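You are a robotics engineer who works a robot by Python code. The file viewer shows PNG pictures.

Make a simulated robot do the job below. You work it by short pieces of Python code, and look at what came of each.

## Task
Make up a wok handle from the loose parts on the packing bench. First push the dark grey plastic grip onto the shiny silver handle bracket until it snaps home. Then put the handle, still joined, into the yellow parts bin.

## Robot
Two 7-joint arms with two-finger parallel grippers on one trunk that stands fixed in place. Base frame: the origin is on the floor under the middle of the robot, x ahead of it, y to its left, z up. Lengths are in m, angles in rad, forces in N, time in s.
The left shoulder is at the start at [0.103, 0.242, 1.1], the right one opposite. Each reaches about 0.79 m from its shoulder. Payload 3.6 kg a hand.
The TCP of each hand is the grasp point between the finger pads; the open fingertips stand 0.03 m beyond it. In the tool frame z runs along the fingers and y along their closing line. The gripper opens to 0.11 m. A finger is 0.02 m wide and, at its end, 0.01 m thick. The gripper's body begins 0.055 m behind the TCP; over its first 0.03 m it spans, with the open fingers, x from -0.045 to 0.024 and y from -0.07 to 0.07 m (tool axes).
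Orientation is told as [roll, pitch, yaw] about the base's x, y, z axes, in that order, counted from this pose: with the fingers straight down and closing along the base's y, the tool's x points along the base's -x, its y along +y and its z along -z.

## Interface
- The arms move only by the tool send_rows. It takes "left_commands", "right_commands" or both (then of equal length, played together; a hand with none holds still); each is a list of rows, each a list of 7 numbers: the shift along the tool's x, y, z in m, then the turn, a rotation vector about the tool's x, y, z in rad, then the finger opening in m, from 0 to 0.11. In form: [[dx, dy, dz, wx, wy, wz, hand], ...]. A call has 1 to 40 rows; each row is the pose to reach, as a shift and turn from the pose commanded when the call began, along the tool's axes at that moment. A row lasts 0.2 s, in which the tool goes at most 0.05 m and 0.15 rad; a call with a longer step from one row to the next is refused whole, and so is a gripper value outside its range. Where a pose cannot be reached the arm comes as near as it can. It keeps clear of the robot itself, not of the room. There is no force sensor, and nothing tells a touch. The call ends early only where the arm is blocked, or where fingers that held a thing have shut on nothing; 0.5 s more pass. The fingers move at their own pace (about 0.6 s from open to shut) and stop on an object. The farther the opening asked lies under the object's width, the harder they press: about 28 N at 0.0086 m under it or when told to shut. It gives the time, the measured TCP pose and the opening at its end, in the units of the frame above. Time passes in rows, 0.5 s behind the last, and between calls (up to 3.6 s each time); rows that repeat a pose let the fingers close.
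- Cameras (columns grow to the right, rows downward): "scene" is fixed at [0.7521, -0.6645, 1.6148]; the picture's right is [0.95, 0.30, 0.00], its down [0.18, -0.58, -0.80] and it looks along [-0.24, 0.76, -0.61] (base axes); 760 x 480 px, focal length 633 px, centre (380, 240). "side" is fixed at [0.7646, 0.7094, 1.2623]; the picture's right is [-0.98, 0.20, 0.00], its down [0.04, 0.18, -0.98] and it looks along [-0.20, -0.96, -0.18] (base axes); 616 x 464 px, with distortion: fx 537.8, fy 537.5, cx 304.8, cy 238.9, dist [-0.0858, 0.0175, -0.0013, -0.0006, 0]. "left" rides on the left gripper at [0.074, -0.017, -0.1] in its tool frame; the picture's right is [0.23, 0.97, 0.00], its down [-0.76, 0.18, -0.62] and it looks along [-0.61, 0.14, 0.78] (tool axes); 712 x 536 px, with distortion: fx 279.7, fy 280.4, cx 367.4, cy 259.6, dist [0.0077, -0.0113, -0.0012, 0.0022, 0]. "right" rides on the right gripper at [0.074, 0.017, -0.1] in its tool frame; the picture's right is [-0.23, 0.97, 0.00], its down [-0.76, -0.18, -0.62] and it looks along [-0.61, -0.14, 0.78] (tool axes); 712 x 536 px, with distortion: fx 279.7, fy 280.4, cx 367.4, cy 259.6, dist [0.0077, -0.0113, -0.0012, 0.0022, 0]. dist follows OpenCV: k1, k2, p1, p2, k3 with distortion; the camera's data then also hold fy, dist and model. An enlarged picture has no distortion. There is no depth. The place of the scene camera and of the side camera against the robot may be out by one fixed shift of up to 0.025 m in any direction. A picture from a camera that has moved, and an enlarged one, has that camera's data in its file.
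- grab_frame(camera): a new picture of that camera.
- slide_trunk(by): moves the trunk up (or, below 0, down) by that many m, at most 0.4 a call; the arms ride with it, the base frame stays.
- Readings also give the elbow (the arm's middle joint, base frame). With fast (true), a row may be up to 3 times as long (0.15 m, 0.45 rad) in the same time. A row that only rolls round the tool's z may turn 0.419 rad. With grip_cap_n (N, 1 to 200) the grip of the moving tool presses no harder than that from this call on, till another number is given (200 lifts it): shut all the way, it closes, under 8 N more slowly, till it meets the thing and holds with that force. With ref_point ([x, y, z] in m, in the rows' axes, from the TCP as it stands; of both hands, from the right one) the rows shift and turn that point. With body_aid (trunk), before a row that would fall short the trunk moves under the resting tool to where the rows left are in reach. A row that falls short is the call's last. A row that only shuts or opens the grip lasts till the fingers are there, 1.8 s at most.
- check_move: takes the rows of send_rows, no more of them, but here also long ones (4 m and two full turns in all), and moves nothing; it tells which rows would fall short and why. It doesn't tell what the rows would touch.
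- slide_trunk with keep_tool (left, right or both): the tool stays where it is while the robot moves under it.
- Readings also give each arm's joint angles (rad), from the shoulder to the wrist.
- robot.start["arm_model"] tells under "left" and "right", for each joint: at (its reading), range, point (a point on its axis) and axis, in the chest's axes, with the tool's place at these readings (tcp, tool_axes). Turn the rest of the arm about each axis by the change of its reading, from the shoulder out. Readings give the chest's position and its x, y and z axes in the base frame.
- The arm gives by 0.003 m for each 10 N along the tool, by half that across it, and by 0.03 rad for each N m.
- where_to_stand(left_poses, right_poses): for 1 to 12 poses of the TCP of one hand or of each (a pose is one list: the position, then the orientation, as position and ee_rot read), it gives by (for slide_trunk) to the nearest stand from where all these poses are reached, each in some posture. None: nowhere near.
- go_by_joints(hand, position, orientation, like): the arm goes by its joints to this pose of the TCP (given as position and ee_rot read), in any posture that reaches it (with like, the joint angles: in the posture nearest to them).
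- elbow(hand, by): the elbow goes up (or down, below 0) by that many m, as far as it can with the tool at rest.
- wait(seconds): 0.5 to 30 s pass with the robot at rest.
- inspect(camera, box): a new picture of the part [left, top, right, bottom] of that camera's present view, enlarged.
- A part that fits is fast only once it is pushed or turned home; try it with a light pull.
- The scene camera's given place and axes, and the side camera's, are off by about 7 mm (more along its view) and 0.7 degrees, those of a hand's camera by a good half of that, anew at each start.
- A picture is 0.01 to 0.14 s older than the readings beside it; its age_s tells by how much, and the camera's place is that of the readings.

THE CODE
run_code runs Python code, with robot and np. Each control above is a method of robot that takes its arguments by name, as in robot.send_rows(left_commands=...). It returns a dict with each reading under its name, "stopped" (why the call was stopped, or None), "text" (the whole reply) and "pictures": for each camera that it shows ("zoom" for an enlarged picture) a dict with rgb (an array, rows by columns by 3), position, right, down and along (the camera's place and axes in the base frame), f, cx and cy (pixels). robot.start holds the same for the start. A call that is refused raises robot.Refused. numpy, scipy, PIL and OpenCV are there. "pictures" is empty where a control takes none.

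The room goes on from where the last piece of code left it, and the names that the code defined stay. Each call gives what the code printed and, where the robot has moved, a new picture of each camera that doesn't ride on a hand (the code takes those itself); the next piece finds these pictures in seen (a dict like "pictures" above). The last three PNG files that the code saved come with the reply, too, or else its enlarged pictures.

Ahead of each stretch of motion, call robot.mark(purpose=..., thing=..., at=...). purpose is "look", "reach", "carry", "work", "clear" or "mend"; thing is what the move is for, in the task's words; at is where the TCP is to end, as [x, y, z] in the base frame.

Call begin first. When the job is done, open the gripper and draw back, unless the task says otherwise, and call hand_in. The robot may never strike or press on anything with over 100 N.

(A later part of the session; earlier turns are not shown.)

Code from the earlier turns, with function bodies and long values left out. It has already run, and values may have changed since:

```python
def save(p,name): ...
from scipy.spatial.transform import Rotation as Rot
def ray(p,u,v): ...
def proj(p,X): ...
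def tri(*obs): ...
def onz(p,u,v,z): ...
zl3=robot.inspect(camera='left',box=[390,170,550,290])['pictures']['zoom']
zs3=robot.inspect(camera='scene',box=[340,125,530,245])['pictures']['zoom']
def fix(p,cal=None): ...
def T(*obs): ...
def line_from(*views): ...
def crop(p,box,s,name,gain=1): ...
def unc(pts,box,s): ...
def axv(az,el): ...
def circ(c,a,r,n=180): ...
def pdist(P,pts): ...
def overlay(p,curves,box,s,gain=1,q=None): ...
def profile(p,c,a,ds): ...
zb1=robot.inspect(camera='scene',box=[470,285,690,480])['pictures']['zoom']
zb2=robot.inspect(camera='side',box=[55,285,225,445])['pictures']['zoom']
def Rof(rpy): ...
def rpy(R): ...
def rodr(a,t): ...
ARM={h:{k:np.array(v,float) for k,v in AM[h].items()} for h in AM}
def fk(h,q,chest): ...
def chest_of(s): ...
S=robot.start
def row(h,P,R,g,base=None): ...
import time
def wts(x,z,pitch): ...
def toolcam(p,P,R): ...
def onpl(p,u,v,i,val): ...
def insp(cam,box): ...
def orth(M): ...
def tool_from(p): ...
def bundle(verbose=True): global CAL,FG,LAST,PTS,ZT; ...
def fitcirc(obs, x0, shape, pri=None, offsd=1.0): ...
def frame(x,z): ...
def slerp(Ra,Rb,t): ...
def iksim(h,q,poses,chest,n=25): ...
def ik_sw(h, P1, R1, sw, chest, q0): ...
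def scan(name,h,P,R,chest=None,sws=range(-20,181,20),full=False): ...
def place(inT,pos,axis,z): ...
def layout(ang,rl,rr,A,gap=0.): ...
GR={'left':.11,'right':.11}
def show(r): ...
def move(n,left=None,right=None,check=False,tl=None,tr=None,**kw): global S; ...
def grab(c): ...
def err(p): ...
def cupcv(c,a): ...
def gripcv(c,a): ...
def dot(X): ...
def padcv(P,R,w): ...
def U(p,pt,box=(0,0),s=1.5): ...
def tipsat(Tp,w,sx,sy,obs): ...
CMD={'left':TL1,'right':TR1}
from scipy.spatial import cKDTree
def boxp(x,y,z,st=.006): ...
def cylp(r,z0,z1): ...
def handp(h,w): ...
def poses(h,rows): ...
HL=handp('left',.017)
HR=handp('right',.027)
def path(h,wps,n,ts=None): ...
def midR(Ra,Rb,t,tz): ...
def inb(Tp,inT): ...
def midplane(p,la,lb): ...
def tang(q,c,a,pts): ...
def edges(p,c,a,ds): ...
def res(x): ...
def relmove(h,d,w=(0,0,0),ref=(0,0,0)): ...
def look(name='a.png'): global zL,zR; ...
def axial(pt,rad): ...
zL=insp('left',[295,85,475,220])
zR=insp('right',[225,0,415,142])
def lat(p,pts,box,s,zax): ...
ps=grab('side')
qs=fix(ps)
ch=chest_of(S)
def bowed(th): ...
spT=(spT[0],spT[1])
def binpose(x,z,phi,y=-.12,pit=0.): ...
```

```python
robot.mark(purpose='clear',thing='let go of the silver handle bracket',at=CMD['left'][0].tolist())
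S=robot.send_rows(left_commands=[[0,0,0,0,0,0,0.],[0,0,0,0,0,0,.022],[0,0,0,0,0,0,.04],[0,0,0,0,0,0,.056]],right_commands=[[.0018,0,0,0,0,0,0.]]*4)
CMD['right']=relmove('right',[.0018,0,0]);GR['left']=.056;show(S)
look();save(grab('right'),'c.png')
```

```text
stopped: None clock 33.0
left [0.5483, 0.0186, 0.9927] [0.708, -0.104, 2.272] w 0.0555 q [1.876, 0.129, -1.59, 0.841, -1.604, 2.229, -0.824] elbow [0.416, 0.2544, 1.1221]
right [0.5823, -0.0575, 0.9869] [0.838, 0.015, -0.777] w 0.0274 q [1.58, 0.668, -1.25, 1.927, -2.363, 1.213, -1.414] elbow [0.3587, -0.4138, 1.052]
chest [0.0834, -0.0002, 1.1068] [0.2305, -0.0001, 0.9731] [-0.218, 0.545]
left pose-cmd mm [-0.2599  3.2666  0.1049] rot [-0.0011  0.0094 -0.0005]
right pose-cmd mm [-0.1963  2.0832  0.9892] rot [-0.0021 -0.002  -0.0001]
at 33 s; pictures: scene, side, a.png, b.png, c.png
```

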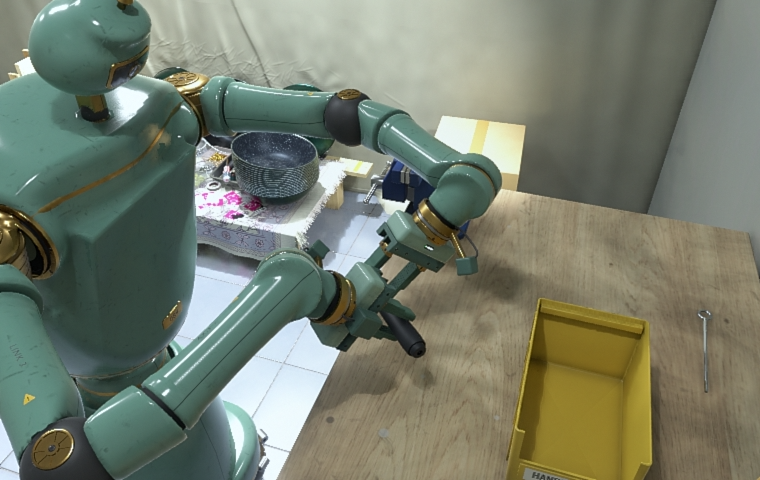

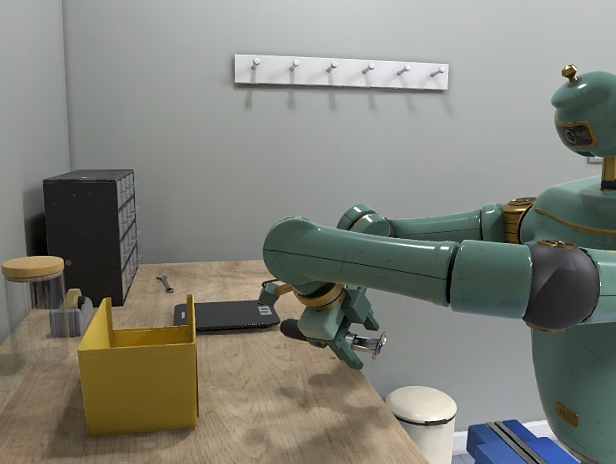

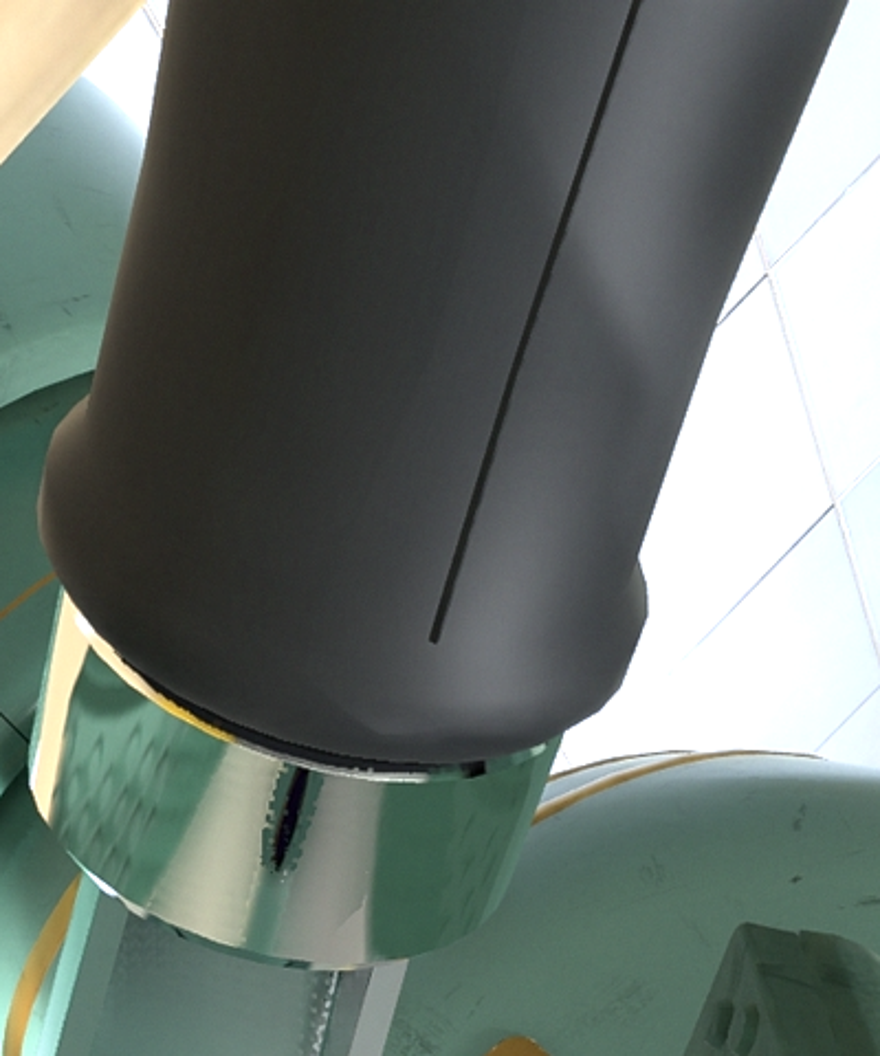

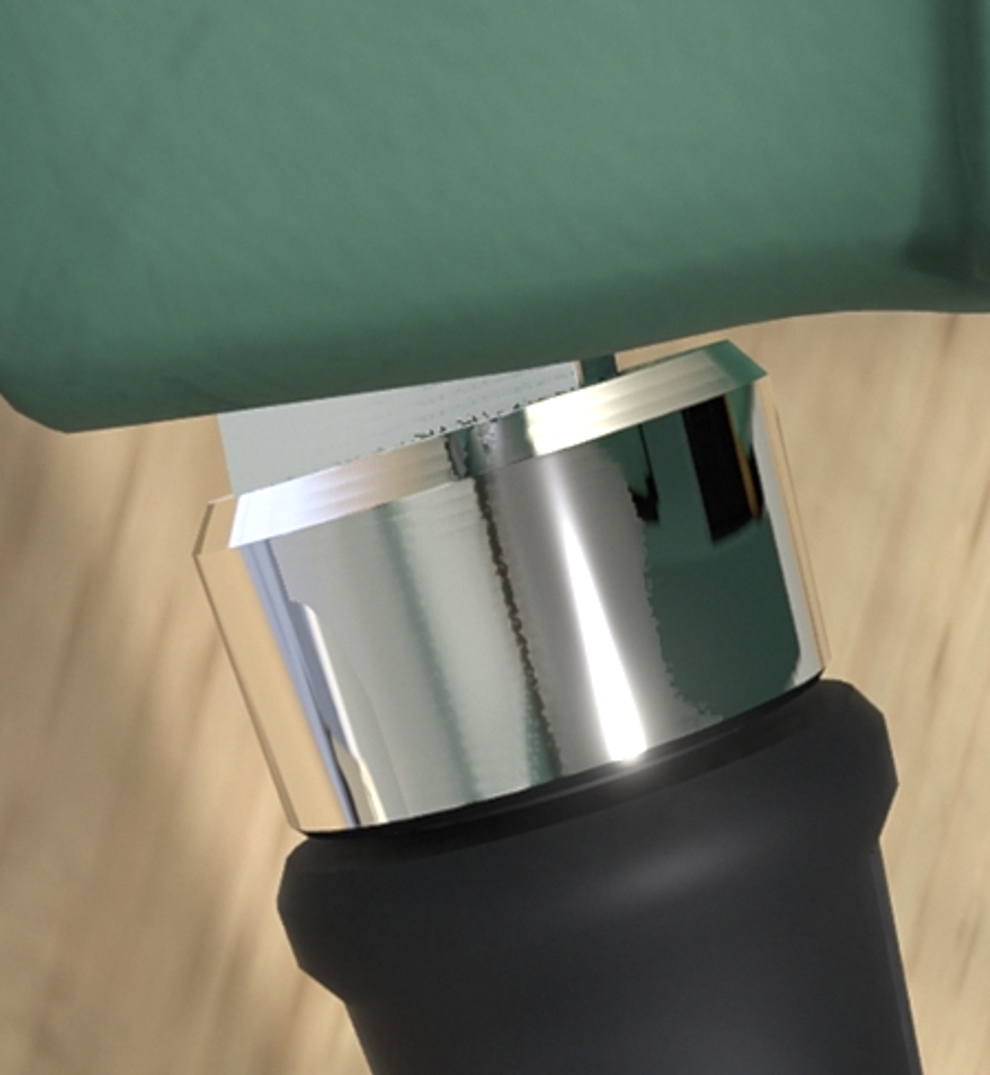

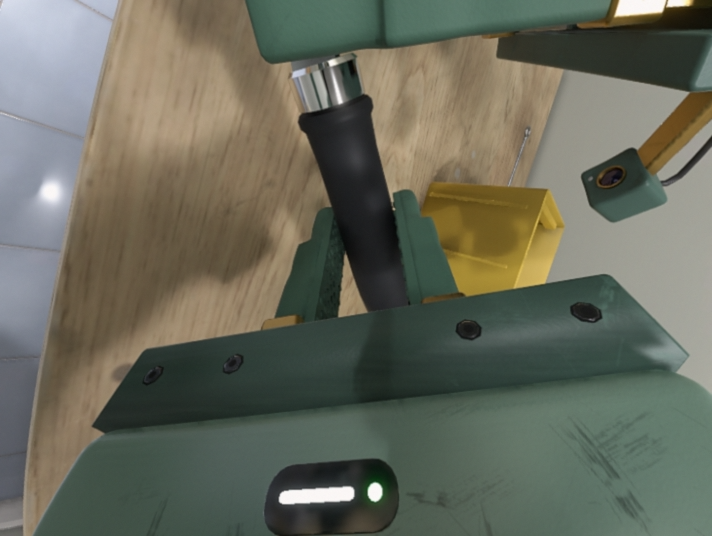

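```python
PL,RL=CMD['left'];PR,RR=CMD['right']
# handle points in the right tool frame
c,a=spT;Mb=frame(-a,RR.T@RL[:,2])   # bracket frame: x toward the cup's mouth, z its closed side
mouth=c-.0113*a
t=np.linspace(0,2*np.pi,40);plate=np.c_[-.051+.009*np.cos(t),.0238*np.sin(t),-.0095+.0150*np.cos(t)]
HB=np.vstack([plate,boxp((-.05,-.012),(-.009,.009),(-.008,.008))])@Mb.T+mouth
HG=np.vstack([circ(c-d*a,a,np.interp(d,[-.002,.011,.015,.025,.07,.1,.12,.127],[.013,.013,.0147,.013,.0142,.0155,.014,.0104]),24) for d in np.arange(-.002,.128,.0043)])
HRH=np.vstack([HR,HB,HG]);HLo=np.vstack([boxp((-.01,.01),(.028,.043),(-.055,.03)),boxp((-.01,.01),(-.043,-.028),(-.055,.03)),HL[HL[:,2]<=-.055]])
VISE=np.vstack([boxp((.445,.64),(.285,.46),(.88,1.0),.01),boxp((.415,.44),(.285,.46),(.912,.94),.01),boxp((.485,.7),(-.2,.5),(.5,.88),.02)])
BINW=np.vstack([boxp((.7755,.7805),(-.198,.037),(.88,1.005),.004),boxp((.919,.9245),(-.198,.037),(.88,1.005),.004),boxp((.776,.924),(.03,.037),(.88,1.005),.004),boxp((.776,.924),(.015,.037),(.985,1.0),.004),boxp((.776,.924),(-.199,-.192),(.88,.949),.004),boxp((.776,.788),(-.199,-.194),(.88,1.005),.004),boxp((.912,.924),(-.199,-.194),(.88,1.005),.004)])
kV=cKDTree(VISE);kB=cKDTree(BINW)
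def Rzx(z,yaw): z=np.array(z,float);z/=np.linalg.norm(z);x=-np.array([np.cos(yaw),np.sin(yaw),0]);return frame(x-z*(x@z),z)
wl=[(PL-.045*RL[:,2],midR(RL,Rzx([0,0,-1],2.27),.2,.2),.056),([.50,.20,1.075],Rzx([-.15,-.35,-.9],2.2),.056),([.34,.41,1.02],Rzx([0,-.35,-.9],2.1),.056),([.25,.48,.84],Rzx([.05,-.35,-.9],2.1),.056)]
Pb,Rb=binpose(.805,1.06,48)
wr=[(PR,RR,0.),(PR+(Pb-PR)*[.35,.6,.85],slerp(RR,Rb,.45),0.),(Pb,Rb,0.)]
tl=[0,.13,.44,.74,1];tr=[0,.2,.6,1];N=28
pls=poses('left',path('left',wl,N,tl));prs=poses('right',path('right',wr,N,tr))
for (p1,b),(p2,d) in zip(pls,prs):
    X=HLo@b.T+p1;Y=HRH@d.T+p2;print(round(cKDTree(X).query(Y)[0].min(),3),'vise',kV.query(X)[0].min().round(3),'bin',kB.query(Y)[0].min().round(3),kB.query(X)[0].min().round(3))
move(N,left=wl,right=wr,tl=tl,tr=tr,check=True)
for o in iksim('left',S['left_joint angles'],[w[:2] for w in wl],chest_of(S)): print('   ',np.round(o[0],2),o[1:])
for w in wl[2:]: scan('L','left',w[0],w[1],sws=range(60,161,20),full=True)
```

```text
0.013 vise 0.064 bin 0.132 0.086
0.014 vise 0.067 bin 0.132 0.087
0.015 vise 0.074 bin 0.132 0.088
0.018 vise 0.082 bin 0.132 0.092
0.025 vise 0.092 bin 0.132 0.099
0.032 vise 0.101 bin 0.132 0.108
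0.036 vise 0.111 bin 0.132 0.122
0.04 vise 0.122 bin 0.132 0.14
0.046 vise 0.131 bin 0.129 0.165
0.065 vise 0.125 bin 0.124 0.196
0.098 vise 0.111 bin 0.117 0.229
0.137 vise 0.087 bin 0.11 0.263
0.179 vise 0.063 bin 0.102 0.293
0.221 vise 0.039 bin 0.095 0.326
0.261 vise 0.026 bin 0.089 0.364
0.305 vise 0.019 bin 0.083 0.404
0.345 vise 0.021 bin 0.077 0.443
0.384 vise 0.038 bin 0.07 0.478
0.42 vise 0.058 bin 0.064 0.507
0.451 vise 0.056 bin 0.057 0.528
0.483 vise 0.06 bin 0.051 0.546
0.516 vise 0.075 bin 0.046 0.564
0.549 vise 0.085 bin 0.038 0.581
0.578 vise 0.092 bin 0.033 0.594
0.6 vise 0.092 bin 0.032 0.603
0.616 vise 0.09 bin 0.033 0.609
0.625 vise 0.089 bin 0.034 0.612
0.628 vise 0.088 bin 0.035 0.613
CHECK every row is in reach {'left_commands': (np.float64(0.046), np.float64(0.057)), 'right_commands': (np.float64(0.016), np.float64(0.053))}
    [ 1.99  0.07 -1.68  0.7  -1.67  2.32 -0.97] (array([0.4106, 0.2355, 1.1581]), np.float64(0.0), np.float64(2.23))
    [ 2.06  0.84 -1.47  1.64 -1.7   2.05 -0.69] (array([0.3243, 0.4539, 1.1648]), np.float64(0.0001), np.float64(2.05))
    [ 2.07  1.74 -1.47  2.1  -1.83  2.17 -1.3 ] (array([0.0783, 0.554 , 1.099 ]), np.float64(0.0), np.float64(2.04))
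    [ 1.97  2.15 -1.95  2.11 -1.89  1.65 -1.59] (array([-0.043 ,  0.517 ,  1.0679]), np.float64(0.0), np.float64(1.65))
   60 [-2.52  0.93  2.64  2.11 -1.09  1.44 -1.38] 0.0 -1.37 [0.06 0.5  1.27]
   80 [-2.22  1.18  2.56  2.11 -1.42  1.73 -1.27] 0.0 -1.07 [0.06 0.54 1.2 ]
   100 [-1.4   1.39  1.96  2.11 -1.76  2.1  -1.28] 0.0 -0.25 [0.07 0.55 1.11]
   120 [-0.    1.31  0.78  2.11 -2.23  2.6  -1.48] 0.0 0.26 [0.11 0.55 1.04]
   140 [ 0.48  1.07  0.52  2.11 -2.81  3.14 -1.85] 0.174 -0.28 [0.16 0.52 0.97]
   160 [ 0.72  0.82  0.51  2.11 -2.86  3.14 -1.71] 0.473 -0.28 [0.22 0.48 0.93]
L 120:0.26
   60 [-1.93  1.06  1.6   2.12 -1.44  1.15 -1.54] 0.0 -0.78 [-0.    0.53  1.17]
   80 [-1.36  1.02  1.29  2.12 -1.77  1.51 -1.56] 0.0 -0.21 [-0.04  0.52  1.1 ]
   100 [-0.88  0.9   1.09  2.12 -2.12  1.93 -1.69] 0.0 0.27 [-0.05  0.5   1.01]
   120 [-0.51  0.75  1.    2.12 -2.58  2.44 -2.  ] 0.0 0.28 [-0.03  0.47  0.93]
   140 [-0.19  0.59  0.99  2.12  2.89  3.14 -2.69] 0.113 -0.28 [0.02 0.44 0.87]
   160 [ 0.09  0.44  1.04  2.12  2.61  3.14 -2.86] 0.403 -0.28 [0.08 0.4  0.83]
L 100:0.27 120:0.28
at 33 s; pictures: scene, side
```

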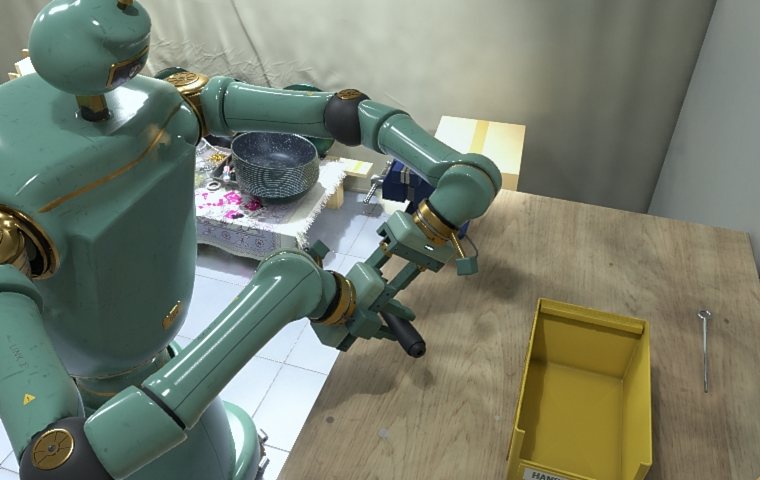

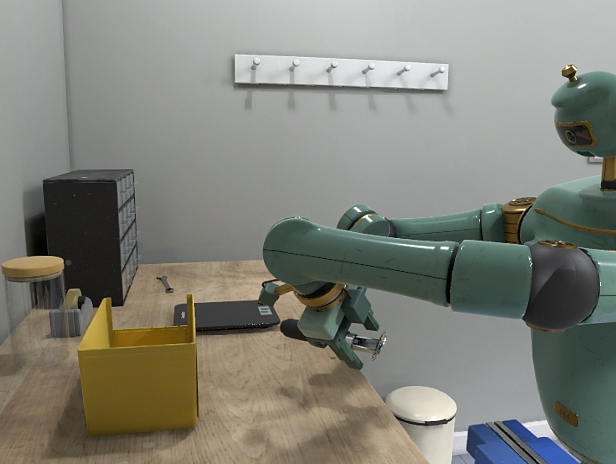

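```python
wl=[wl[0],([.51,.20,1.09],Rzx([-.2,-.25,-.9],2.25),.056),([.42,.43,1.09],Rzx([-.05,-.15,-.9],2.27),.056),([.28,.62,1.03],Rzx([0,-.1,-.9],2.3),.056)]
tl=[0,.13,.42,.71,1];N=27
pls=poses('left',path('left',wl,N,tl));prs=poses('right',path('right',wr,N,tr))
D=np.array([[cKDTree(HLo@b.T+p1).query(HRH@d.T+p2)[0].min(),kV.query(HLo@b.T+p1)[0].min(),kB.query(HRH@d.T+p2)[0].min()] for (p1,b),(p2,d) in zip(pls,prs)]);print(D.min(0),D[:8,0])
for o in iksim('left',S['left_joint angles'],[w[:2] for w in wl],chest_of(S)): print('   ',np.round(o[0],2),o[1:])
if D[:,0].min()>.012 and D[:,1].min()>.045 and D[:,2].min()>.025:
    robot.mark(purpose='carry',thing='the joined wok handle, to the yellow parts bin (the left hand draws back to the side)',at=Pb.tolist())
    r=move(N,left=wl,right=wr,tl=tl,tr=tr)
    if r: pr5=grab('right');TR5=err(pr5);save(pr5,'a.png');pl5=grab('left');save(pl5,'b.png')
```

```text
[0.0132 0.0533 0.0323] [0.0132 0.0136 0.0152 0.0186 0.0254 0.035  0.039  0.0469]
    [ 1.99  0.07 -1.68  0.7  -1.67  2.32 -0.97] (array([0.4106, 0.2355, 1.1581]), np.float64(0.0), np.float64(2.23))
    [ 2.17  0.74 -1.58  1.51 -1.74  2.2  -0.78] (array([0.3368, 0.4296, 1.1914]), np.float64(0.0001), np.float64(2.18))
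    [ 2.54  1.35 -1.87  1.74 -2.16  2.53 -1.39] (array([0.1778, 0.5402, 1.16  ]), np.float64(0.0), np.float64(2.2))
    [ 1.89  1.89 -1.25  1.64 -2.57  2.66 -2.16] (array([0.0308, 0.5467, 1.1058]), np.float64(0.0031), np.float64(2.56))
CHECK left hand would fall short: row 21, 22, 23, 24, 25, 26, 27 (row 21: joint 1, 6 at its end (1 is at the shoulder); short by 0.032 m and 0.017 rad; another posture of the arm reaches the last pose; with body_aid the robot looks for a place from which the rows are in reach) {'left_commands': (np.float64(0.042), np.float64(0.048)), 'right_commands': (np.float64(0.017), np.float64(0.054))}
at 33 s; pictures: scene, side
```

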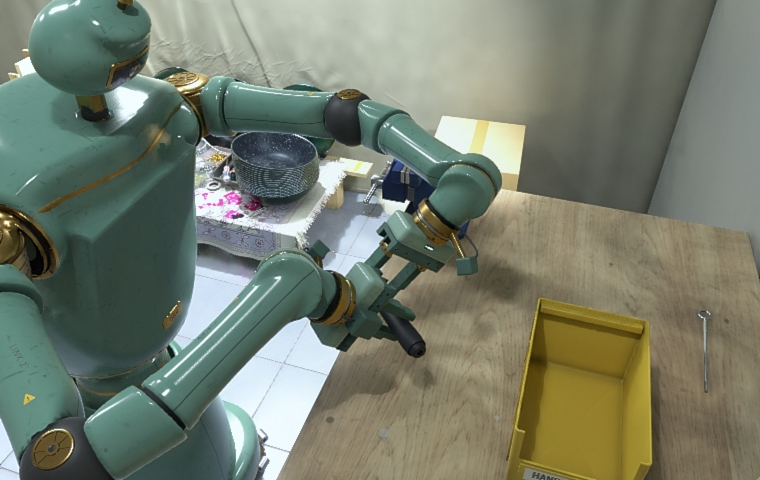

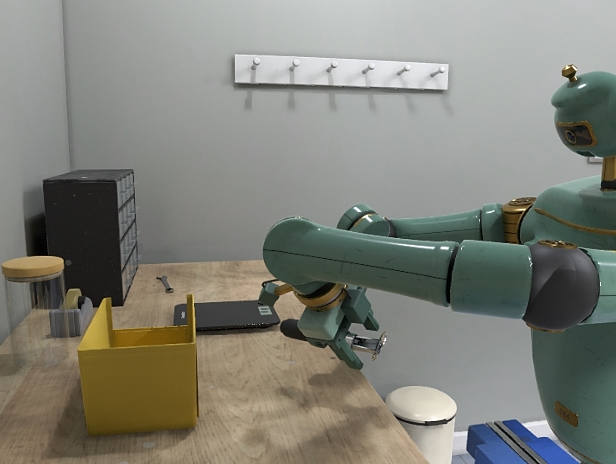

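```python
w0=wl[0]
cands={
'a':[w0,([.42,.14,1.0],Rzx([-.1,-.35,-.9],2.1),.056),([.30,.29,.88],Rzx([0,-.25,-.9],1.9),.056),([.22,.48,.78],Rzx([.1,-.2,-.9],1.9),.056)],
'b':[w0,([.42,.12,1.0],Rzx([-.15,-.5,-.8],2.1),.056),([.30,.26,.88],Rzx([0,-.5,-.8],1.9),.056),([.22,.45,.79],Rzx([.1,-.35,-.9],1.9),.056)],
'c':[w0,([.42,.13,.99],Rzx([-.1,-.35,-.9],2.1),.056),([.30,.28,.83],Rzx([0,-.25,-.9],1.9),.056),([.22,.46,.72],Rzx([.1,-.1,-.9],1.9),.056)]}
tl=[0,.13,.42,.71,1]
for k,wl in cands.items():
    pls=poses('left',path('left',wl,N,tl))
    D=np.array([[cKDTree(HLo@b.T+p1).query(HRH@d.T+p2)[0].min(),kV.query(HLo@b.T+p1)[0].min()] for (p1,b),(p2,d) in zip(pls,prs)]);print(k,D.min(0),D[:12,0])
    move(N,left=wl,right=wr,tl=tl,tr=tr,check=True)
    for o in iksim('left',S['left_joint angles'],[w[:2] for w in wl],chest_of(S)): print('   ',np.round(o[0],2),o[1:])
```

```text
a [0.0056 0.0345] [0.0131 0.0138 0.0176 0.0231 0.0294 0.029  0.0154 0.0056 0.0357 0.0798
 0.1046 0.1291]
CHECK left hand would fall short: row 17, 18, 19, 20, 21, 22, 23, 24 (row 17: joint 4 at its end (1 is at the shoulder); short by 0.03 m and 0.035 rad; another posture of the arm reaches the last pose; with body_aid the robot looks for a place from which the rows are in reach) {'left_commands': (np.float64(0.04), np.float64(0.085)), 'right_commands': (np.float64(0.017), np.float64(0.054))}
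    [ 1.99  0.07 -1.68  0.7  -1.67  2.32 -0.97] (array([0.4106, 0.2355, 1.1581]), np.float64(0.0), np.float64(2.23))
    [ 1.84  0.89 -1.35  2.11 -1.75  1.74 -0.29] (array([0.3211, 0.4656, 1.116 ]), np.float64(0.0001), np.float64(1.74))
    [ 1.55  1.62 -1.52  2.5  -1.94  1.48 -0.81] (array([0.1174, 0.5546, 1.1002]), np.float64(0.0174), np.float64(1.48))
    [ 1.42  2.11 -1.9   2.19 -1.79  0.93 -1.54] (array([-0.0269,  0.5239,  1.1448]), np.float64(0.017), np.float64(0.93))
b [0.0099 0.033 ] [0.0131 0.0138 0.0173 0.0228 0.0291 0.0295 0.0175 0.0099 0.0263 0.0692
 0.0999 0.123 ]
CHECK left hand would fall short: row 18, 19 (row 18: joint 4 at its end (1 is at the shoulder); short by 0.012 m and 0.017 rad; another posture of the arm reaches the last pose; with body_aid the robot looks for a place from which the rows are in reach) {'left_commands': (np.float64(0.038), np.float64(0.089)), 'right_commands': (np.float64(0.017), np.float64(0.054))}
    [ 1.99  0.07 -1.68  0.7  -1.67  2.32 -0.97] (array([0.4106, 0.2355, 1.1581]), np.float64(0.0), np.float64(2.23))
    [ 1.7   0.9  -1.25  2.09 -1.63  1.62 -0.24] (array([0.3188, 0.4678, 1.0891]), np.float64(0.0), np.float64(1.62))
    [ 1.33  1.68 -1.41  2.51 -1.65  1.12 -0.83] (array([0.0984, 0.5548, 1.1096]), np.float64(0.0036), np.float64(1.12))
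    [ 1.23  2.08 -1.79  2.2  -1.49  0.84 -1.66] (array([-0.0087,  0.5276,  1.1661]), np.float64(0.0029), np.float64(0.84))
c [0.0034 0.0281] [0.0131 0.0139 0.0177 0.0232 0.0294 0.0289 0.0151 0.0034 0.0324 0.0754
 0.0931 0.1174]
CHECK left hand would fall short: row 17, 18, 19, 20, 21 (row 17: joint 4 at its end (1 is at the shoulder); short by 0.033 m and 0.035 rad; another posture of the arm reaches the last pose; with body_aid the robot looks for a place from which the rows are in reach) {'left_commands': (np.float64(0.044), np.float64(0.085)), 'right_commands': (np.float64(0.017), np.float64(0.054))}
    [ 1.99  0.07 -1.68  0.7  -1.67  2.32 -0.97] (array([0.4106, 0.2355, 1.1581]), np.float64(0.0), np.float64(2.23))
    [ 1.81  0.86 -1.36  2.12 -1.77  1.72 -0.26] (array([0.3274, 0.4595, 1.1109]), np.float64(0.0001), np.float64(1.72))
    [ 1.44  1.55 -1.63  2.51 -2.11  1.31 -0.66] (array([0.1348, 0.5529, 1.0883]), np.float64(0.0082), np.float64(1.31))
    [ 1.23  1.9  -1.98  2.21 -2.19  0.66 -0.97] (array([0.0316, 0.5451, 1.1348]), np.float64(0.0077), np.float64(0.66))
at 33 s; pictures: scene, side
```

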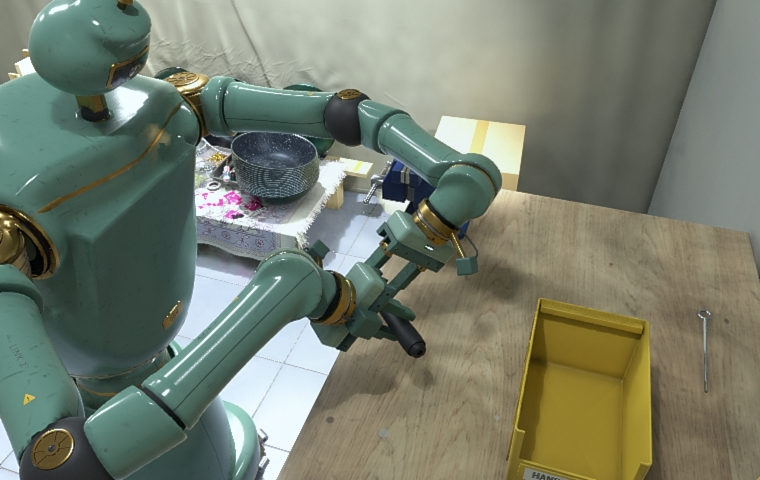

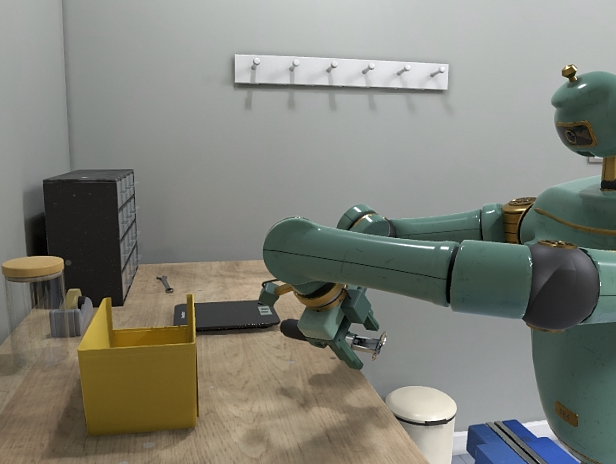

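```python
cands={
'a':[w0,([.49,.19,1.085],Rzx([-.15,-.4,-.85],2.2),.056),([.33,.39,1.04],Rzx([0,-.45,-.85],2.1),.056),([.25,.54,.87],Rzx([.05,-.35,-.9],2.1),.056)],
'b':[w0,([.49,.18,1.085],Rzx([-.1,-.55,-.8],2.2),.056),([.35,.37,1.06],Rzx([.15,-.65,-.7],2.1),.056),([.28,.52,.92],Rzx([.25,-.55,-.75],2.1),.056)],
'c':[w0,([.50,.19,1.085],Rzx([0,-.5,-.8],2.3),.056),([.39,.39,1.07],Rzx([.35,-.55,-.7],2.3),.056),([.30,.55,.96],Rzx([.5,-.45,-.7],2.3),.056)]}
for k,wl in cands.items():
    pls=poses('left',path('left',wl,N,tl))
    D=np.array([[cKDTree(HLo@b.T+p1).query(HRH@d.T+p2)[0].min(),kV.query(HLo@b.T+p1)[0].min()] for (p1,b),(p2,d) in zip(pls,prs)]);print(k,D.min(0),D[:12,0])
    print('sinking',min(kV.query(HLo@wl[-1][1].T+wl[-1][0]-[0,0,dz])[0].min() for dz in np.arange(0,.23,.02)))
    move(N,left=wl,right=wr,tl=tl,tr=tr,check=True)
    for o in iksim('left',S['left_joint angles'],[w[:2] for w in wl],chest_of(S)): print('   ',np.round(o[0],2),o[1:])
```

```text
a [0.0132 0.0333] [0.0132 0.0136 0.0153 0.019  0.0258 0.0345 0.0374 0.0447 0.0576 0.0875
 0.1267 0.1685]
sinking 0.10272018137482831
CHECK every row is in reach {'left_commands': (np.float64(0.046), np.float64(0.067)), 'right_commands': (np.float64(0.017), np.float64(0.054))}
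    [ 1.99  0.07 -1.68  0.7  -1.67  2.32 -0.97] (array([0.4106, 0.2355, 1.1581]), np.float64(0.0), np.float64(2.23))
    [ 2.03  0.85 -1.4   1.67 -1.64  2.02 -0.62] (array([0.322 , 0.4579, 1.1587]), np.float64(0.0001), np.float64(2.02))
    [ 2.    1.76 -1.37  2.12 -1.67  2.12 -1.22] (array([0.0711, 0.5534, 1.1022]), np.float64(0.0), np.float64(2.0))
    [ 1.85  2.11 -1.77  1.9  -1.81  1.76 -1.81] (array([-0.0332,  0.5239,  1.0902]), np.float64(0.0), np.float64(1.76))
b [0.0132 0.0376] [0.0132 0.0135 0.0153 0.0189 0.0257 0.0346 0.0375 0.0442 0.056  0.0828
 0.1189 0.1562]
sinking 0.10437328726098266
CHECK every row is in reach {'left_commands': (np.float64(0.041), np.float64(0.093)), 'right_commands': (np.float64(0.017), np.float64(0.054))}
    [ 1.99  0.07 -1.68  0.7  -1.67  2.32 -0.97] (array([0.4106, 0.2355, 1.1581]), np.float64(0.0), np.float64(2.23))
    [ 1.91  0.91 -1.27  1.74 -1.56  1.85 -0.49] (array([0.3135, 0.471 , 1.1335]), np.float64(0.0), np.float64(1.85))
    [ 1.78  1.83 -1.22  2.1  -1.28  1.73 -1.12] (array([0.0485, 0.5501, 1.1135]), np.float64(0.0), np.float64(1.72))
    [ 1.69  2.12 -1.64  1.85 -1.35  1.61 -1.91] (array([-0.0347,  0.5231,  1.1156]), np.float64(0.0), np.float64(1.61))
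c [0.0132 0.0386] [0.0132 0.0136 0.0153 0.0189 0.0256 0.0348 0.0387 0.0464 0.0588 0.0843
 0.1187 0.1554]
sinking 0.11589707126060406
CHECK every row is in reach {'left_commands': (np.float64(0.039), np.float64(0.103)), 'right_commands': (np.float64(0.017), np.float64(0.054))}
    [ 1.99  0.07 -1.68  0.7  -1.67  2.32 -0.97] (array([0.4106, 0.2355, 1.1581]), np.float64(0.0), np.float64(2.23))
    [ 1.93  0.94 -1.28  1.77 -1.63  1.81 -0.4 ] (array([0.3066, 0.4766, 1.1375]), np.float64(0.0), np.float64(1.81))
    [ 1.84  1.81 -1.23  2.08 -1.38  1.57 -0.93] (array([0.0534, 0.551 , 1.1102]), np.float64(0.0), np.float64(1.57))
    [ 1.85  2.2  -1.6   1.85 -1.32  1.48 -1.78] (array([-0.0579,  0.5108,  1.0946]), np.float64(0.0), np.float64(1.48))
at 33 s; pictures: scene, side
```

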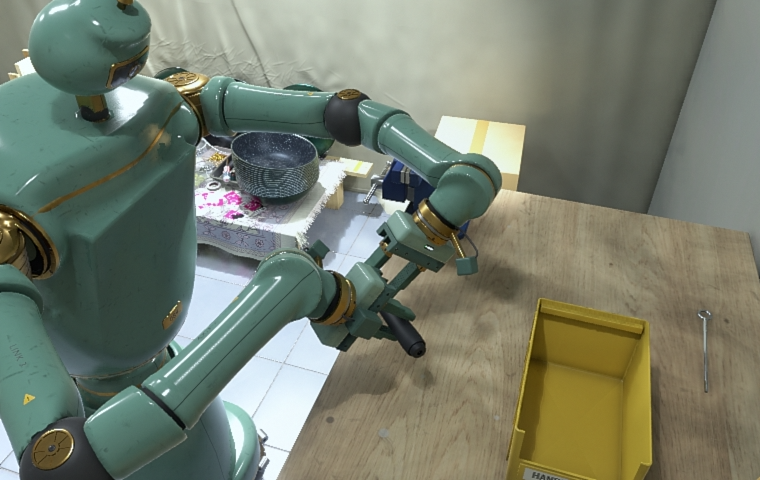

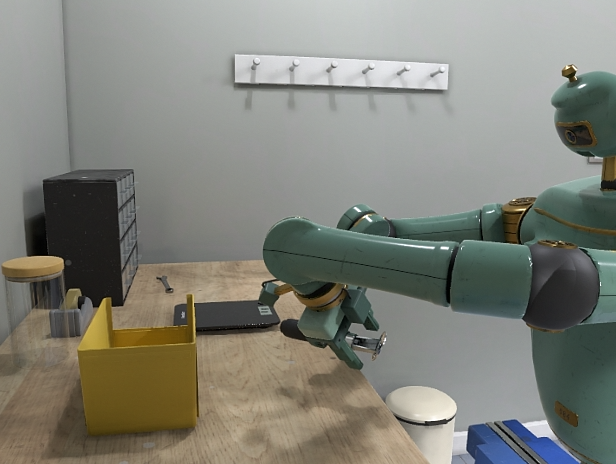

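```python
wl=[w0,([.49,.18,1.095],Rzx([-.1,-.55,-.8],2.2),.056),([.35,.37,1.07],Rzx([.15,-.65,-.7],2.1),.056),([.28,.54,.92],Rzx([.25,-.55,-.75],2.1),.056)]
robot.mark(purpose='carry',thing='the joined wok handle, to the yellow parts bin (the left hand draws back to the side)',at=Pb.tolist())
r=move(N,left=wl,right=wr,tl=tl,tr=tr)
if r: pr5=grab('right');TR5=err(pr5);save(pr5,'a.png');pl5=grab('left');save(pl5,'b.png')
```

```text
stopped: None clock 38.9
left [0.2775, 0.5415, 0.9188] [0.109, 0.672, 2.167] w 0.0555 q [1.656, 2.098, -1.616, 1.751, -1.337, 1.658, -1.997] elbow [-0.0264, 0.5254, 1.1174]
right [0.7894, -0.1202, 1.0735] [0.84, 0.003, -1.566] w 0.0274 q [1.932, 0.204, -1.44, 0.881, -2.491, 1.323, -1.187] elbow [0.4115, -0.2751, 1.1435]
chest [0.0837, 0.0005, 1.104] [0.2312, 0.0, 0.9729] [-0.218, 0.545]
right pose-cmd mm [-0.9896  1.2124  0.7857] rot [-0.0051 -0.0013 -0.0045]
at 39 s; pictures: scene, side, a.png, b.png
```

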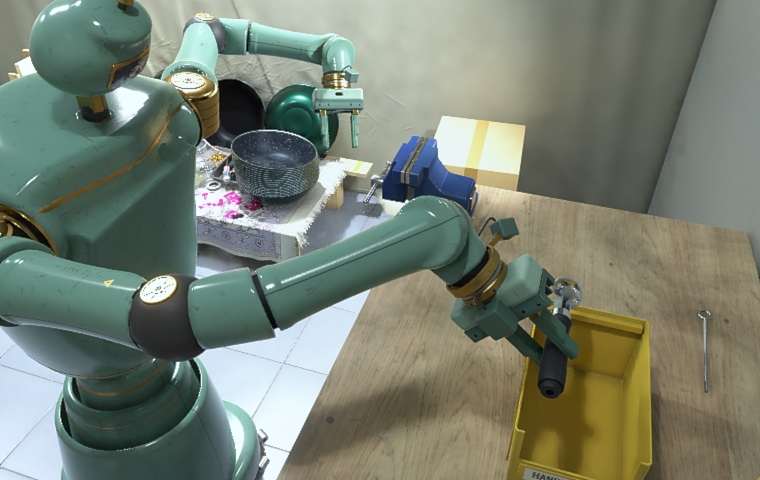

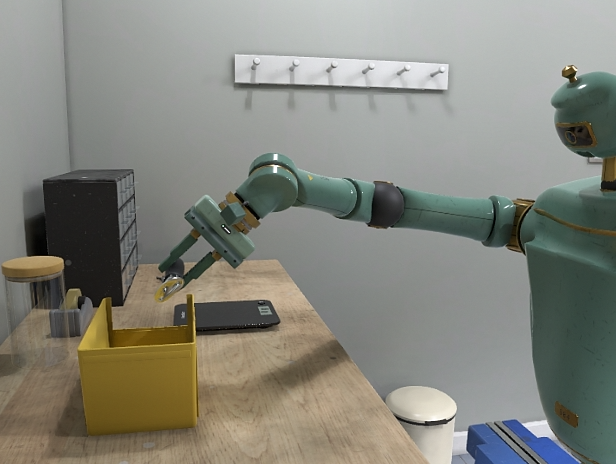

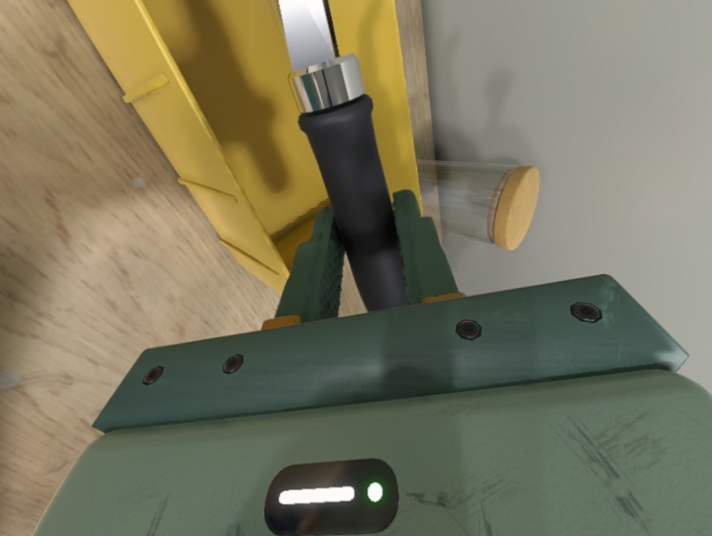

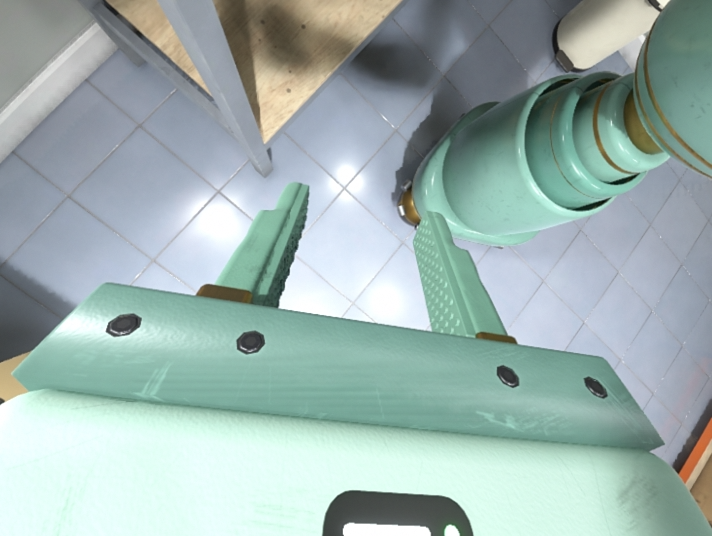

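```python
robot.mark(purpose='carry',thing='the joined wok handle, into the yellow parts bin (trunk bows for reach)',at=binpose(.877,.902,15)[0].tolist())
S=robot.slide_trunk(by=-.16,keep_tool='right');show(S);print(S['text'][:300])
pr6=grab('right');TR6=err(pr6);save(pr6,'a.png')
ch=chest_of(S);print('shoulder',ch[0]+ch[1]@ARM['right']['point'][1],np.degrees(np.arcsin(ch[1][0,2])))
```

```text
stopped: None clock 41.7
left [0.2771, 0.5424, 0.7594] [0.112, 0.67, 2.167] w 0.0555 q [1.278, 2.295, -1.522, 1.831, -0.855, 1.417, -2.351] elbow [0.0368, 0.4945, 1.0618]
right [0.7893, -0.1179, 1.0759] [0.84, 0.003, -1.566] w 0.0274 q [2.459, 0.244, -1.405, 0.983, -2.44, 1.684, -1.349] elbow [0.4535, -0.2881, 1.072]
chest [0.1567, 0.0005, 0.945] [0.4366, 0.0002, 0.8997] [-0.058, 0.705]
clock: 41.7
left_position: [0.2771, 0.5424, 0.7594]
left_ee_rot: [0.112, 0.67, 2.167]
left_grip_width: 0.0555
left_joint angles: [1.278, 2.295, -1.522, 1.831, -0.855, 1.417, -2.351]
left_elbow: [0.0368, 0.4945, 1.0618]
right_position: [0.7893, -0.1179, 1.0759]
right_ee_rot: [0.84, 0.003, -1.566]
rig
right pose-cmd mm [-0.6935  2.0614  2.0238] rot [-0.0042 -0.0014 -0.0033]
shoulder [ 0.1742 -0.2411  0.9368] 25.887148138126527
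at 42 s; pictures: scene, side, a.png
```

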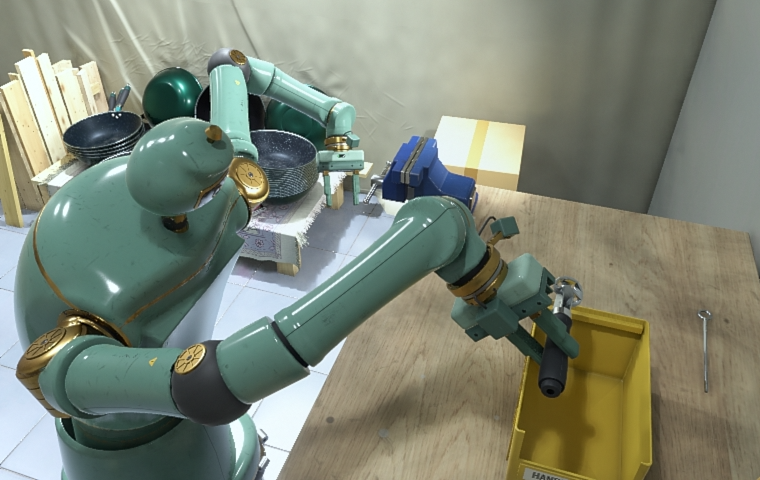

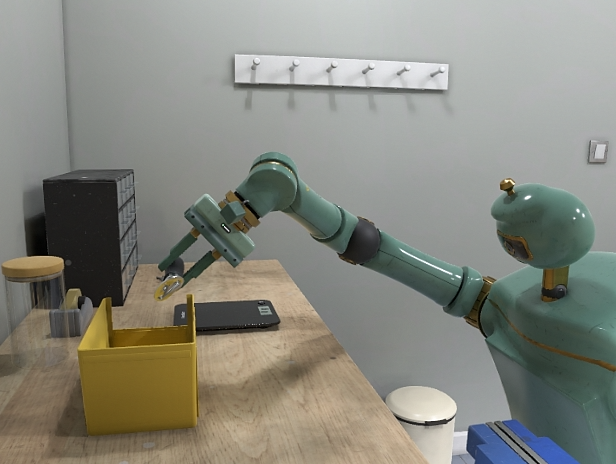

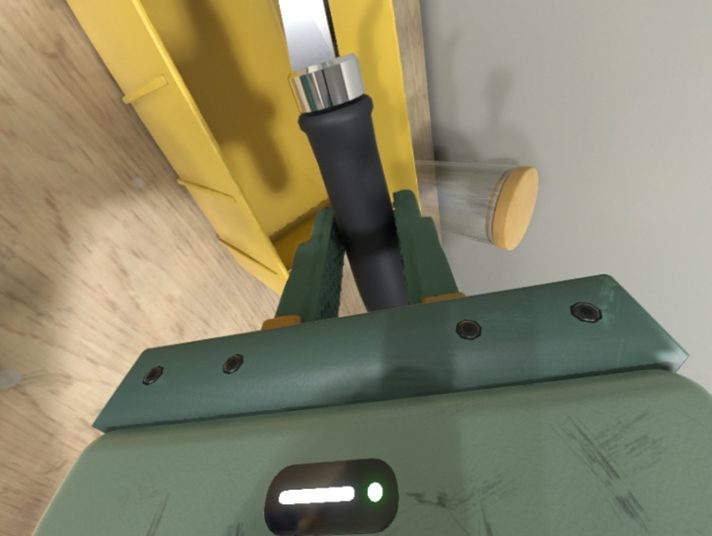

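```python
CMD['right']=(np.array([.7897,-.1185,1.0757]),Rof([.84,.003,-1.566]));CMD['left']=(np.array(S['left_position']),Rof(S['left_ee_rot']))
Rr=CMD['right'][1]
for x in (.72,.74,.75,.76,.77,.78,.80,.82):
    W=np.array([x,-.12,1.10]);print(x,round(np.linalg.norm(W-[.1742,-.2411,.9368]),3),robot.check_move(right_commands=[row('right',W+.19*Rr[:,2],Rr,0)])['text'][:330],robot.where_to_stand(right_poses=[list(map(float,W+.19*Rr[:,2]))+[.84,0,-1.57]])['by'])
for z in (1.1,1.0,.9,.8): print(z,[(x,wts(x,z,-1.0)) for x in (.62,.65,.68,.70,.72,.74,.76,.77,.78,.8)])
```

```text
0.72 0.582 every row is in reach None
0.74 0.601 every row is in reach None
0.75 0.611 right hand would fall short: row 1 (row 1: the arm is stretched; short by 0.017 m and 0.0 rad; the last pose is in reach with the trunk moved by -0.05 m; with body_aid the robot looks for a place from which the rows are in reach) None
0.76 0.62 right hand would fall short: row 1 (row 1: the arm is stretched; short by 0.033 m and 0.0 rad; no clear posture reaches the last pose from here; it does with the tool turned by [0.0, -0.524, 0.0] rad about the base axes; with body_aid the robot looks for a place from which the rows are in reach) None
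0.77 0.63 right hand would fall short: row 1 (row 1: the arm is stretched; short by 0.05 m and 0.0 rad; no clear posture reaches the last pose from here; with body_aid the robot looks for a place from which the rows are in reach) None
0.78 0.639 right hand would fall short: row 1 (row 1: the arm is stretched; short by 0.064 m and 0.0 rad; no clear posture reaches the last pose from here; with body_aid the robot looks for a place from which the rows are in reach) None
0.8 0.658 right hand would fall short: row 1 (row 1: the arm is stretched; short by 0.09 m and 0.0 rad; no clear posture reaches the last pose from here; with body_aid the robot looks for a place from which the rows are in reach) None
0.82 0.677 right hand would fall short: row 1 (row 1: the arm is stretched; short by 0.115 m and 0.0 rad; no clear posture reaches the last pose from here; with body_aid the robot looks for a place from which the rows are in reach) None
1.1 [(0.62, 0.0), (0.65, 0.0), (0.68, 0.0), (0.7, 0.0), (0.72, 0.0), (0.74, -9), (0.76, -9), (0.77, -9), (0.78, -9), (0.8, -9)]
1.0 [(0.62, 0.0), (0.65, 0.0), (0.68, 0.0), (0.7, 0.0), (0.72, 0.0), (0.74, 0.0), (0.76, -9), (0.77, -9), (0.78, -9), (0.8, -9)]
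0.9 [(0.62, 0.0), (0.65, 0.0), (0.68, 0.0), (0.7, 0.0), (0.72, 0.0), (0.74, 0.0), (0.76, -9), (0.77, -9), (0.78, -9), (0.8, -9)]
0.8 [(0.62, 0.0), (0.65, 0.0), (0.68, 0.0), (0.7, 0.0), (0.72, 0.0), (0.74, -9), (0.76, -9), (0.77, -9), (0.78, -9), (0.8, -9)]
at 42 s; pictures: scene, side
```

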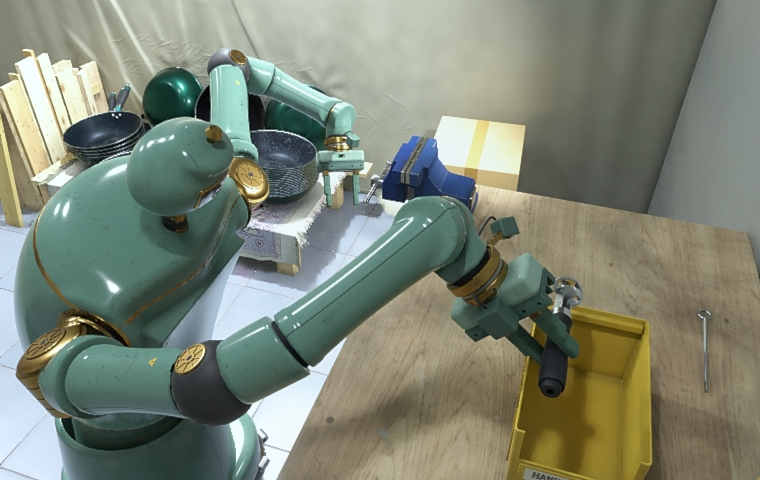

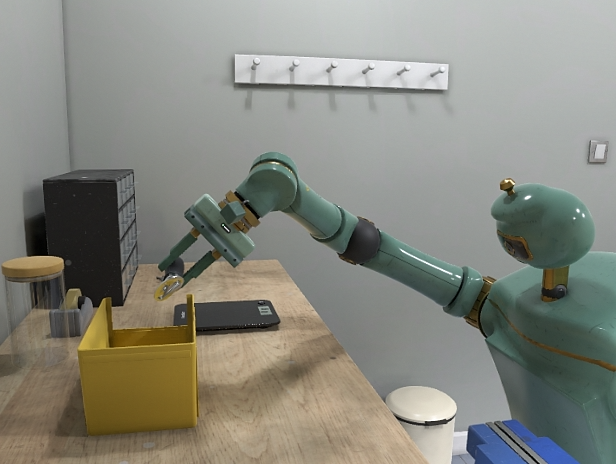

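```python
from scipy.optimize import minimize
qr=toolcam(fix(pr6),*TR6)
for uv in [(146,350),(609,275),(93,427),(689,355)]: print(uv,onpl(qr,*uv,0,0.024))
BOX=np.array([[(.7755,.7805),(-.198,.037),(.8,1.005)],[(.919,.9245),(-.198,.037),(.8,1.005)],[(.776,.924),(.03,.037),(.8,1.005)],[(.776,.924),(.017,.037),(.985,1.0)],[(.776,.924),(-.199,-.192),(.8,.949)],[(.776,.788),(-.199,-.194),(.8,1.005)],[(.912,.924),(-.199,-.194),(.8,1.005)]])
def sdf(X,BX):
    c=BX.mean(2);h=(BX[:,:,1]-BX[:,:,0])/2;q=np.abs(X[:,None,:]-c)-h
    return np.linalg.norm(np.maximum(q,0),axis=2)+np.minimum(q.max(2),0)
w=.04
HBX=np.array([[(-.01,.01),(-w/2-.011,w/2+.011),(.005,.03)],[(-.01,.01),(-w/2-.015,w/2+.015),(-.055,.005)],[(-.025,.025),(-.06,.06),(-.08,-.055)],[(-.032,.032),(-.06,.06),(-.11,-.08)],[(-.046,-.02),(-.025,.025),(-.1,-.055)],[(-.04,.04),(-.04,.04),(-.24,-.11)],[(.06,.108),(-.005,.045),(-.135,-.088)]])
BP=np.vstack([boxp(*[(a,b) if i<2 else (max(a,.88),b) for i,(a,b) in enumerate(bx)],st=.008) for bx in BOX]);BP=BP[BP[:,2]>.92];print(len(BP))
HC=np.array([[x,y,z] for b in HBX for x in b[0] for y in b[1] for z in b[2]])
# handle as spheres along its axis, s from the spigot face toward the plate
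SS=np.array([-.117,-.105,-.09,-.07,-.05,-.03,-.015,0,.02,.034]);SR=np.array([.012,.0155,.015,.0142,.0135,.013,.0147,.013,.012,.024]);SCOM=-.04
def shoulder(b): return np.array([.1742-.42*b,-.2411,.9368+b])
def evalp(x,d,al,mg=.006,reach=.596):
    P=x[:3];R=Rot.from_rotvec(x[3:6]).as_matrix();ax=np.array([np.cos(al),0,np.sin(al)]);g=np.array([0,0,.021])
    Hs=(g+np.outer(SS+d,ax))@R.T+P;com=(g+(SCOM+d)*ax)@R.T+P
    cons=np.r_[sdf((BP-P)@R,HBX).min(0)-mg,(HC@R.T+P)[:,2].min()-.886,sdf(Hs,BOX).min(1)-SR-.003,Hs[:,2]-SR-.884,Hs[[0,-1],0]-.795,.905-Hs[[0,-1],0],Hs[[0,-1],1]+.175,.01-Hs[[0,-1],1],reach-np.linalg.norm(P-.19*R[:,2]-shoulder(x[6])),x[6]+.055,.1-x[6]]
    return com[2]-.899,cons,Hs
rng=np.random.default_rng(0)
def search(d,al,n=25):
    out=[]
    for i in range(n):
        z=np.array([rng.uniform(.1,.9),rng.uniform(-.3,.8),-rng.uniform(.4,.9)]);R=Rzx(z,rng.uniform(-np.pi,np.pi))
        x0=np.r_[rng.uniform(.8,.85),rng.uniform(-.17,-.08),1.02,Rot.from_matrix(R).as_rotvec(),0];sc=np.array([.1]*3+[1]*3+[.1]);memo={}
        def E(y):
            k=y.tobytes()
            if k not in memo: memo[k]=evalp(y*sc,d,al)
            return memo[k]
        s=minimize(lambda y:E(y)[0]*5,x0/sc,constraints={'type':'ineq','fun':lambda y:E(y)[1]*10},method='SLSQP',options={'maxiter':40})
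        f,c,Hs=E(s.x)
        if c.min()>-.001: out.append((f,s.x*sc,Hs))
    out.sort(key=lambda o:o[0]);return out
t0=time.time();outA=search(.066,0,40);print(time.time()-t0)
for f,x,Hs in outA[:14]:
    R=Rot.from_rotvec(x[3:6]).as_matrix();print(round(f,3),'P',x[:3].round(3),'z',R[:,2].round(2),'x',R[:,0].round(2),'by',x[6].round(3),'tail',Hs[0].round(3),'plate',Hs[-1].round(3))
```

```text
(146, 350) [ 0.024  -0.0523 -0.0571]
(609, 275) [ 0.024   0.0541 -0.0573]
(93, 427) [ 0.024  -0.0523 -0.0754]
(689, 355) [ 0.024   0.0542 -0.0751]
2092
20.807662963867188
0.059 P [ 0.837 -0.11   0.991] z [ 0.53  0.42 -0.74] x [-0.4  -0.64 -0.65] by -0.034 tail [ 0.868 -0.068  1.009] plate [ 0.807 -0.165  0.91 ]
0.059 P [ 0.837 -0.11   0.991] z [ 0.53  0.42 -0.74] x [-0.4  -0.64 -0.65] by -0.036 tail [ 0.868 -0.068  1.009] plate [ 0.808 -0.165  0.91 ]
0.06 P [ 0.859 -0.135  0.992] z [ 0.64  0.24 -0.73] x [-0.65 -0.34 -0.68] by -0.039 tail [ 0.905 -0.113  1.011] plate [ 0.807 -0.164  0.908]
0.06 P [ 0.836 -0.114  0.992] z [ 0.51  0.48 -0.71] x [-0.39 -0.61 -0.69] by -0.039 tail [ 0.866 -0.073  1.012] plate [ 0.808 -0.165  0.908]
0.061 P [ 0.837 -0.063  0.993] z [ 0.56  0.41 -0.72] x [-0.41 -0.62 -0.67] by -0.035 tail [ 0.87  -0.023  1.012] plate [ 0.807 -0.115  0.91 ]
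0.061 P [ 0.838 -0.063  0.993] z [ 0.56  0.43 -0.71] x [-0.42 -0.59 -0.69] by -0.05 tail [ 0.871 -0.024  1.013] plate [ 0.807 -0.113  0.909]
0.064 P [ 0.839 -0.137  0.995] z [ 0.64 -0.26 -0.72] x [-0.45  0.64 -0.62] by -0.028 tail [ 0.875 -0.175  1.011] plate [ 0.807 -0.078  0.917]
0.064 P [ 0.838 -0.13   0.994] z [ 0.64 -0.24 -0.73] x [-0.44  0.66 -0.61] by -0.027 tail [ 0.874 -0.168  1.01 ] plate [ 0.807 -0.069  0.918]
0.064 P [ 0.838 -0.13   0.995] z [ 0.64 -0.24 -0.72] x [-0.44  0.66 -0.61] by -0.029 tail [ 0.874 -0.168  1.011] plate [ 0.807 -0.069  0.918]
0.066 P [ 0.838 -0.103  0.996] z [ 0.67 -0.19 -0.72] x [-0.45  0.67 -0.6 ] by -0.025 tail [ 0.875 -0.141  1.011] plate [ 0.807 -0.04   0.921]
0.067 P [ 0.838 -0.096  0.997] z [ 0.69 -0.24 -0.68] x [-0.45  0.59 -0.67] by -0.029 tail [ 0.875 -0.131  1.017] plate [ 0.807 -0.041  0.916]
0.076 P [ 0.83  -0.169  1.007] z [ 0.91 -0.01 -0.42] x [-0.42  0.12 -0.9 ] by 0.0 tail [ 0.871 -0.175  1.044] plate [ 0.808 -0.157  0.908]
0.086 P [ 0.823 -0.162  0.988] z [ 0.47  0.34 -0.82] x [0.72 0.39 0.58] by -0.025 tail [ 0.796 -0.174  0.941] plate [ 0.905 -0.116  1.028]
0.087 P [ 0.829 -0.144  0.989] z [ 0.52  0.22 -0.82] x [0.63 0.55 0.55] by -0.021 tail [ 0.807 -0.167  0.944] plate [ 0.903 -0.085  1.027]
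at 42 s; pictures: none, as the robot has not moved
```

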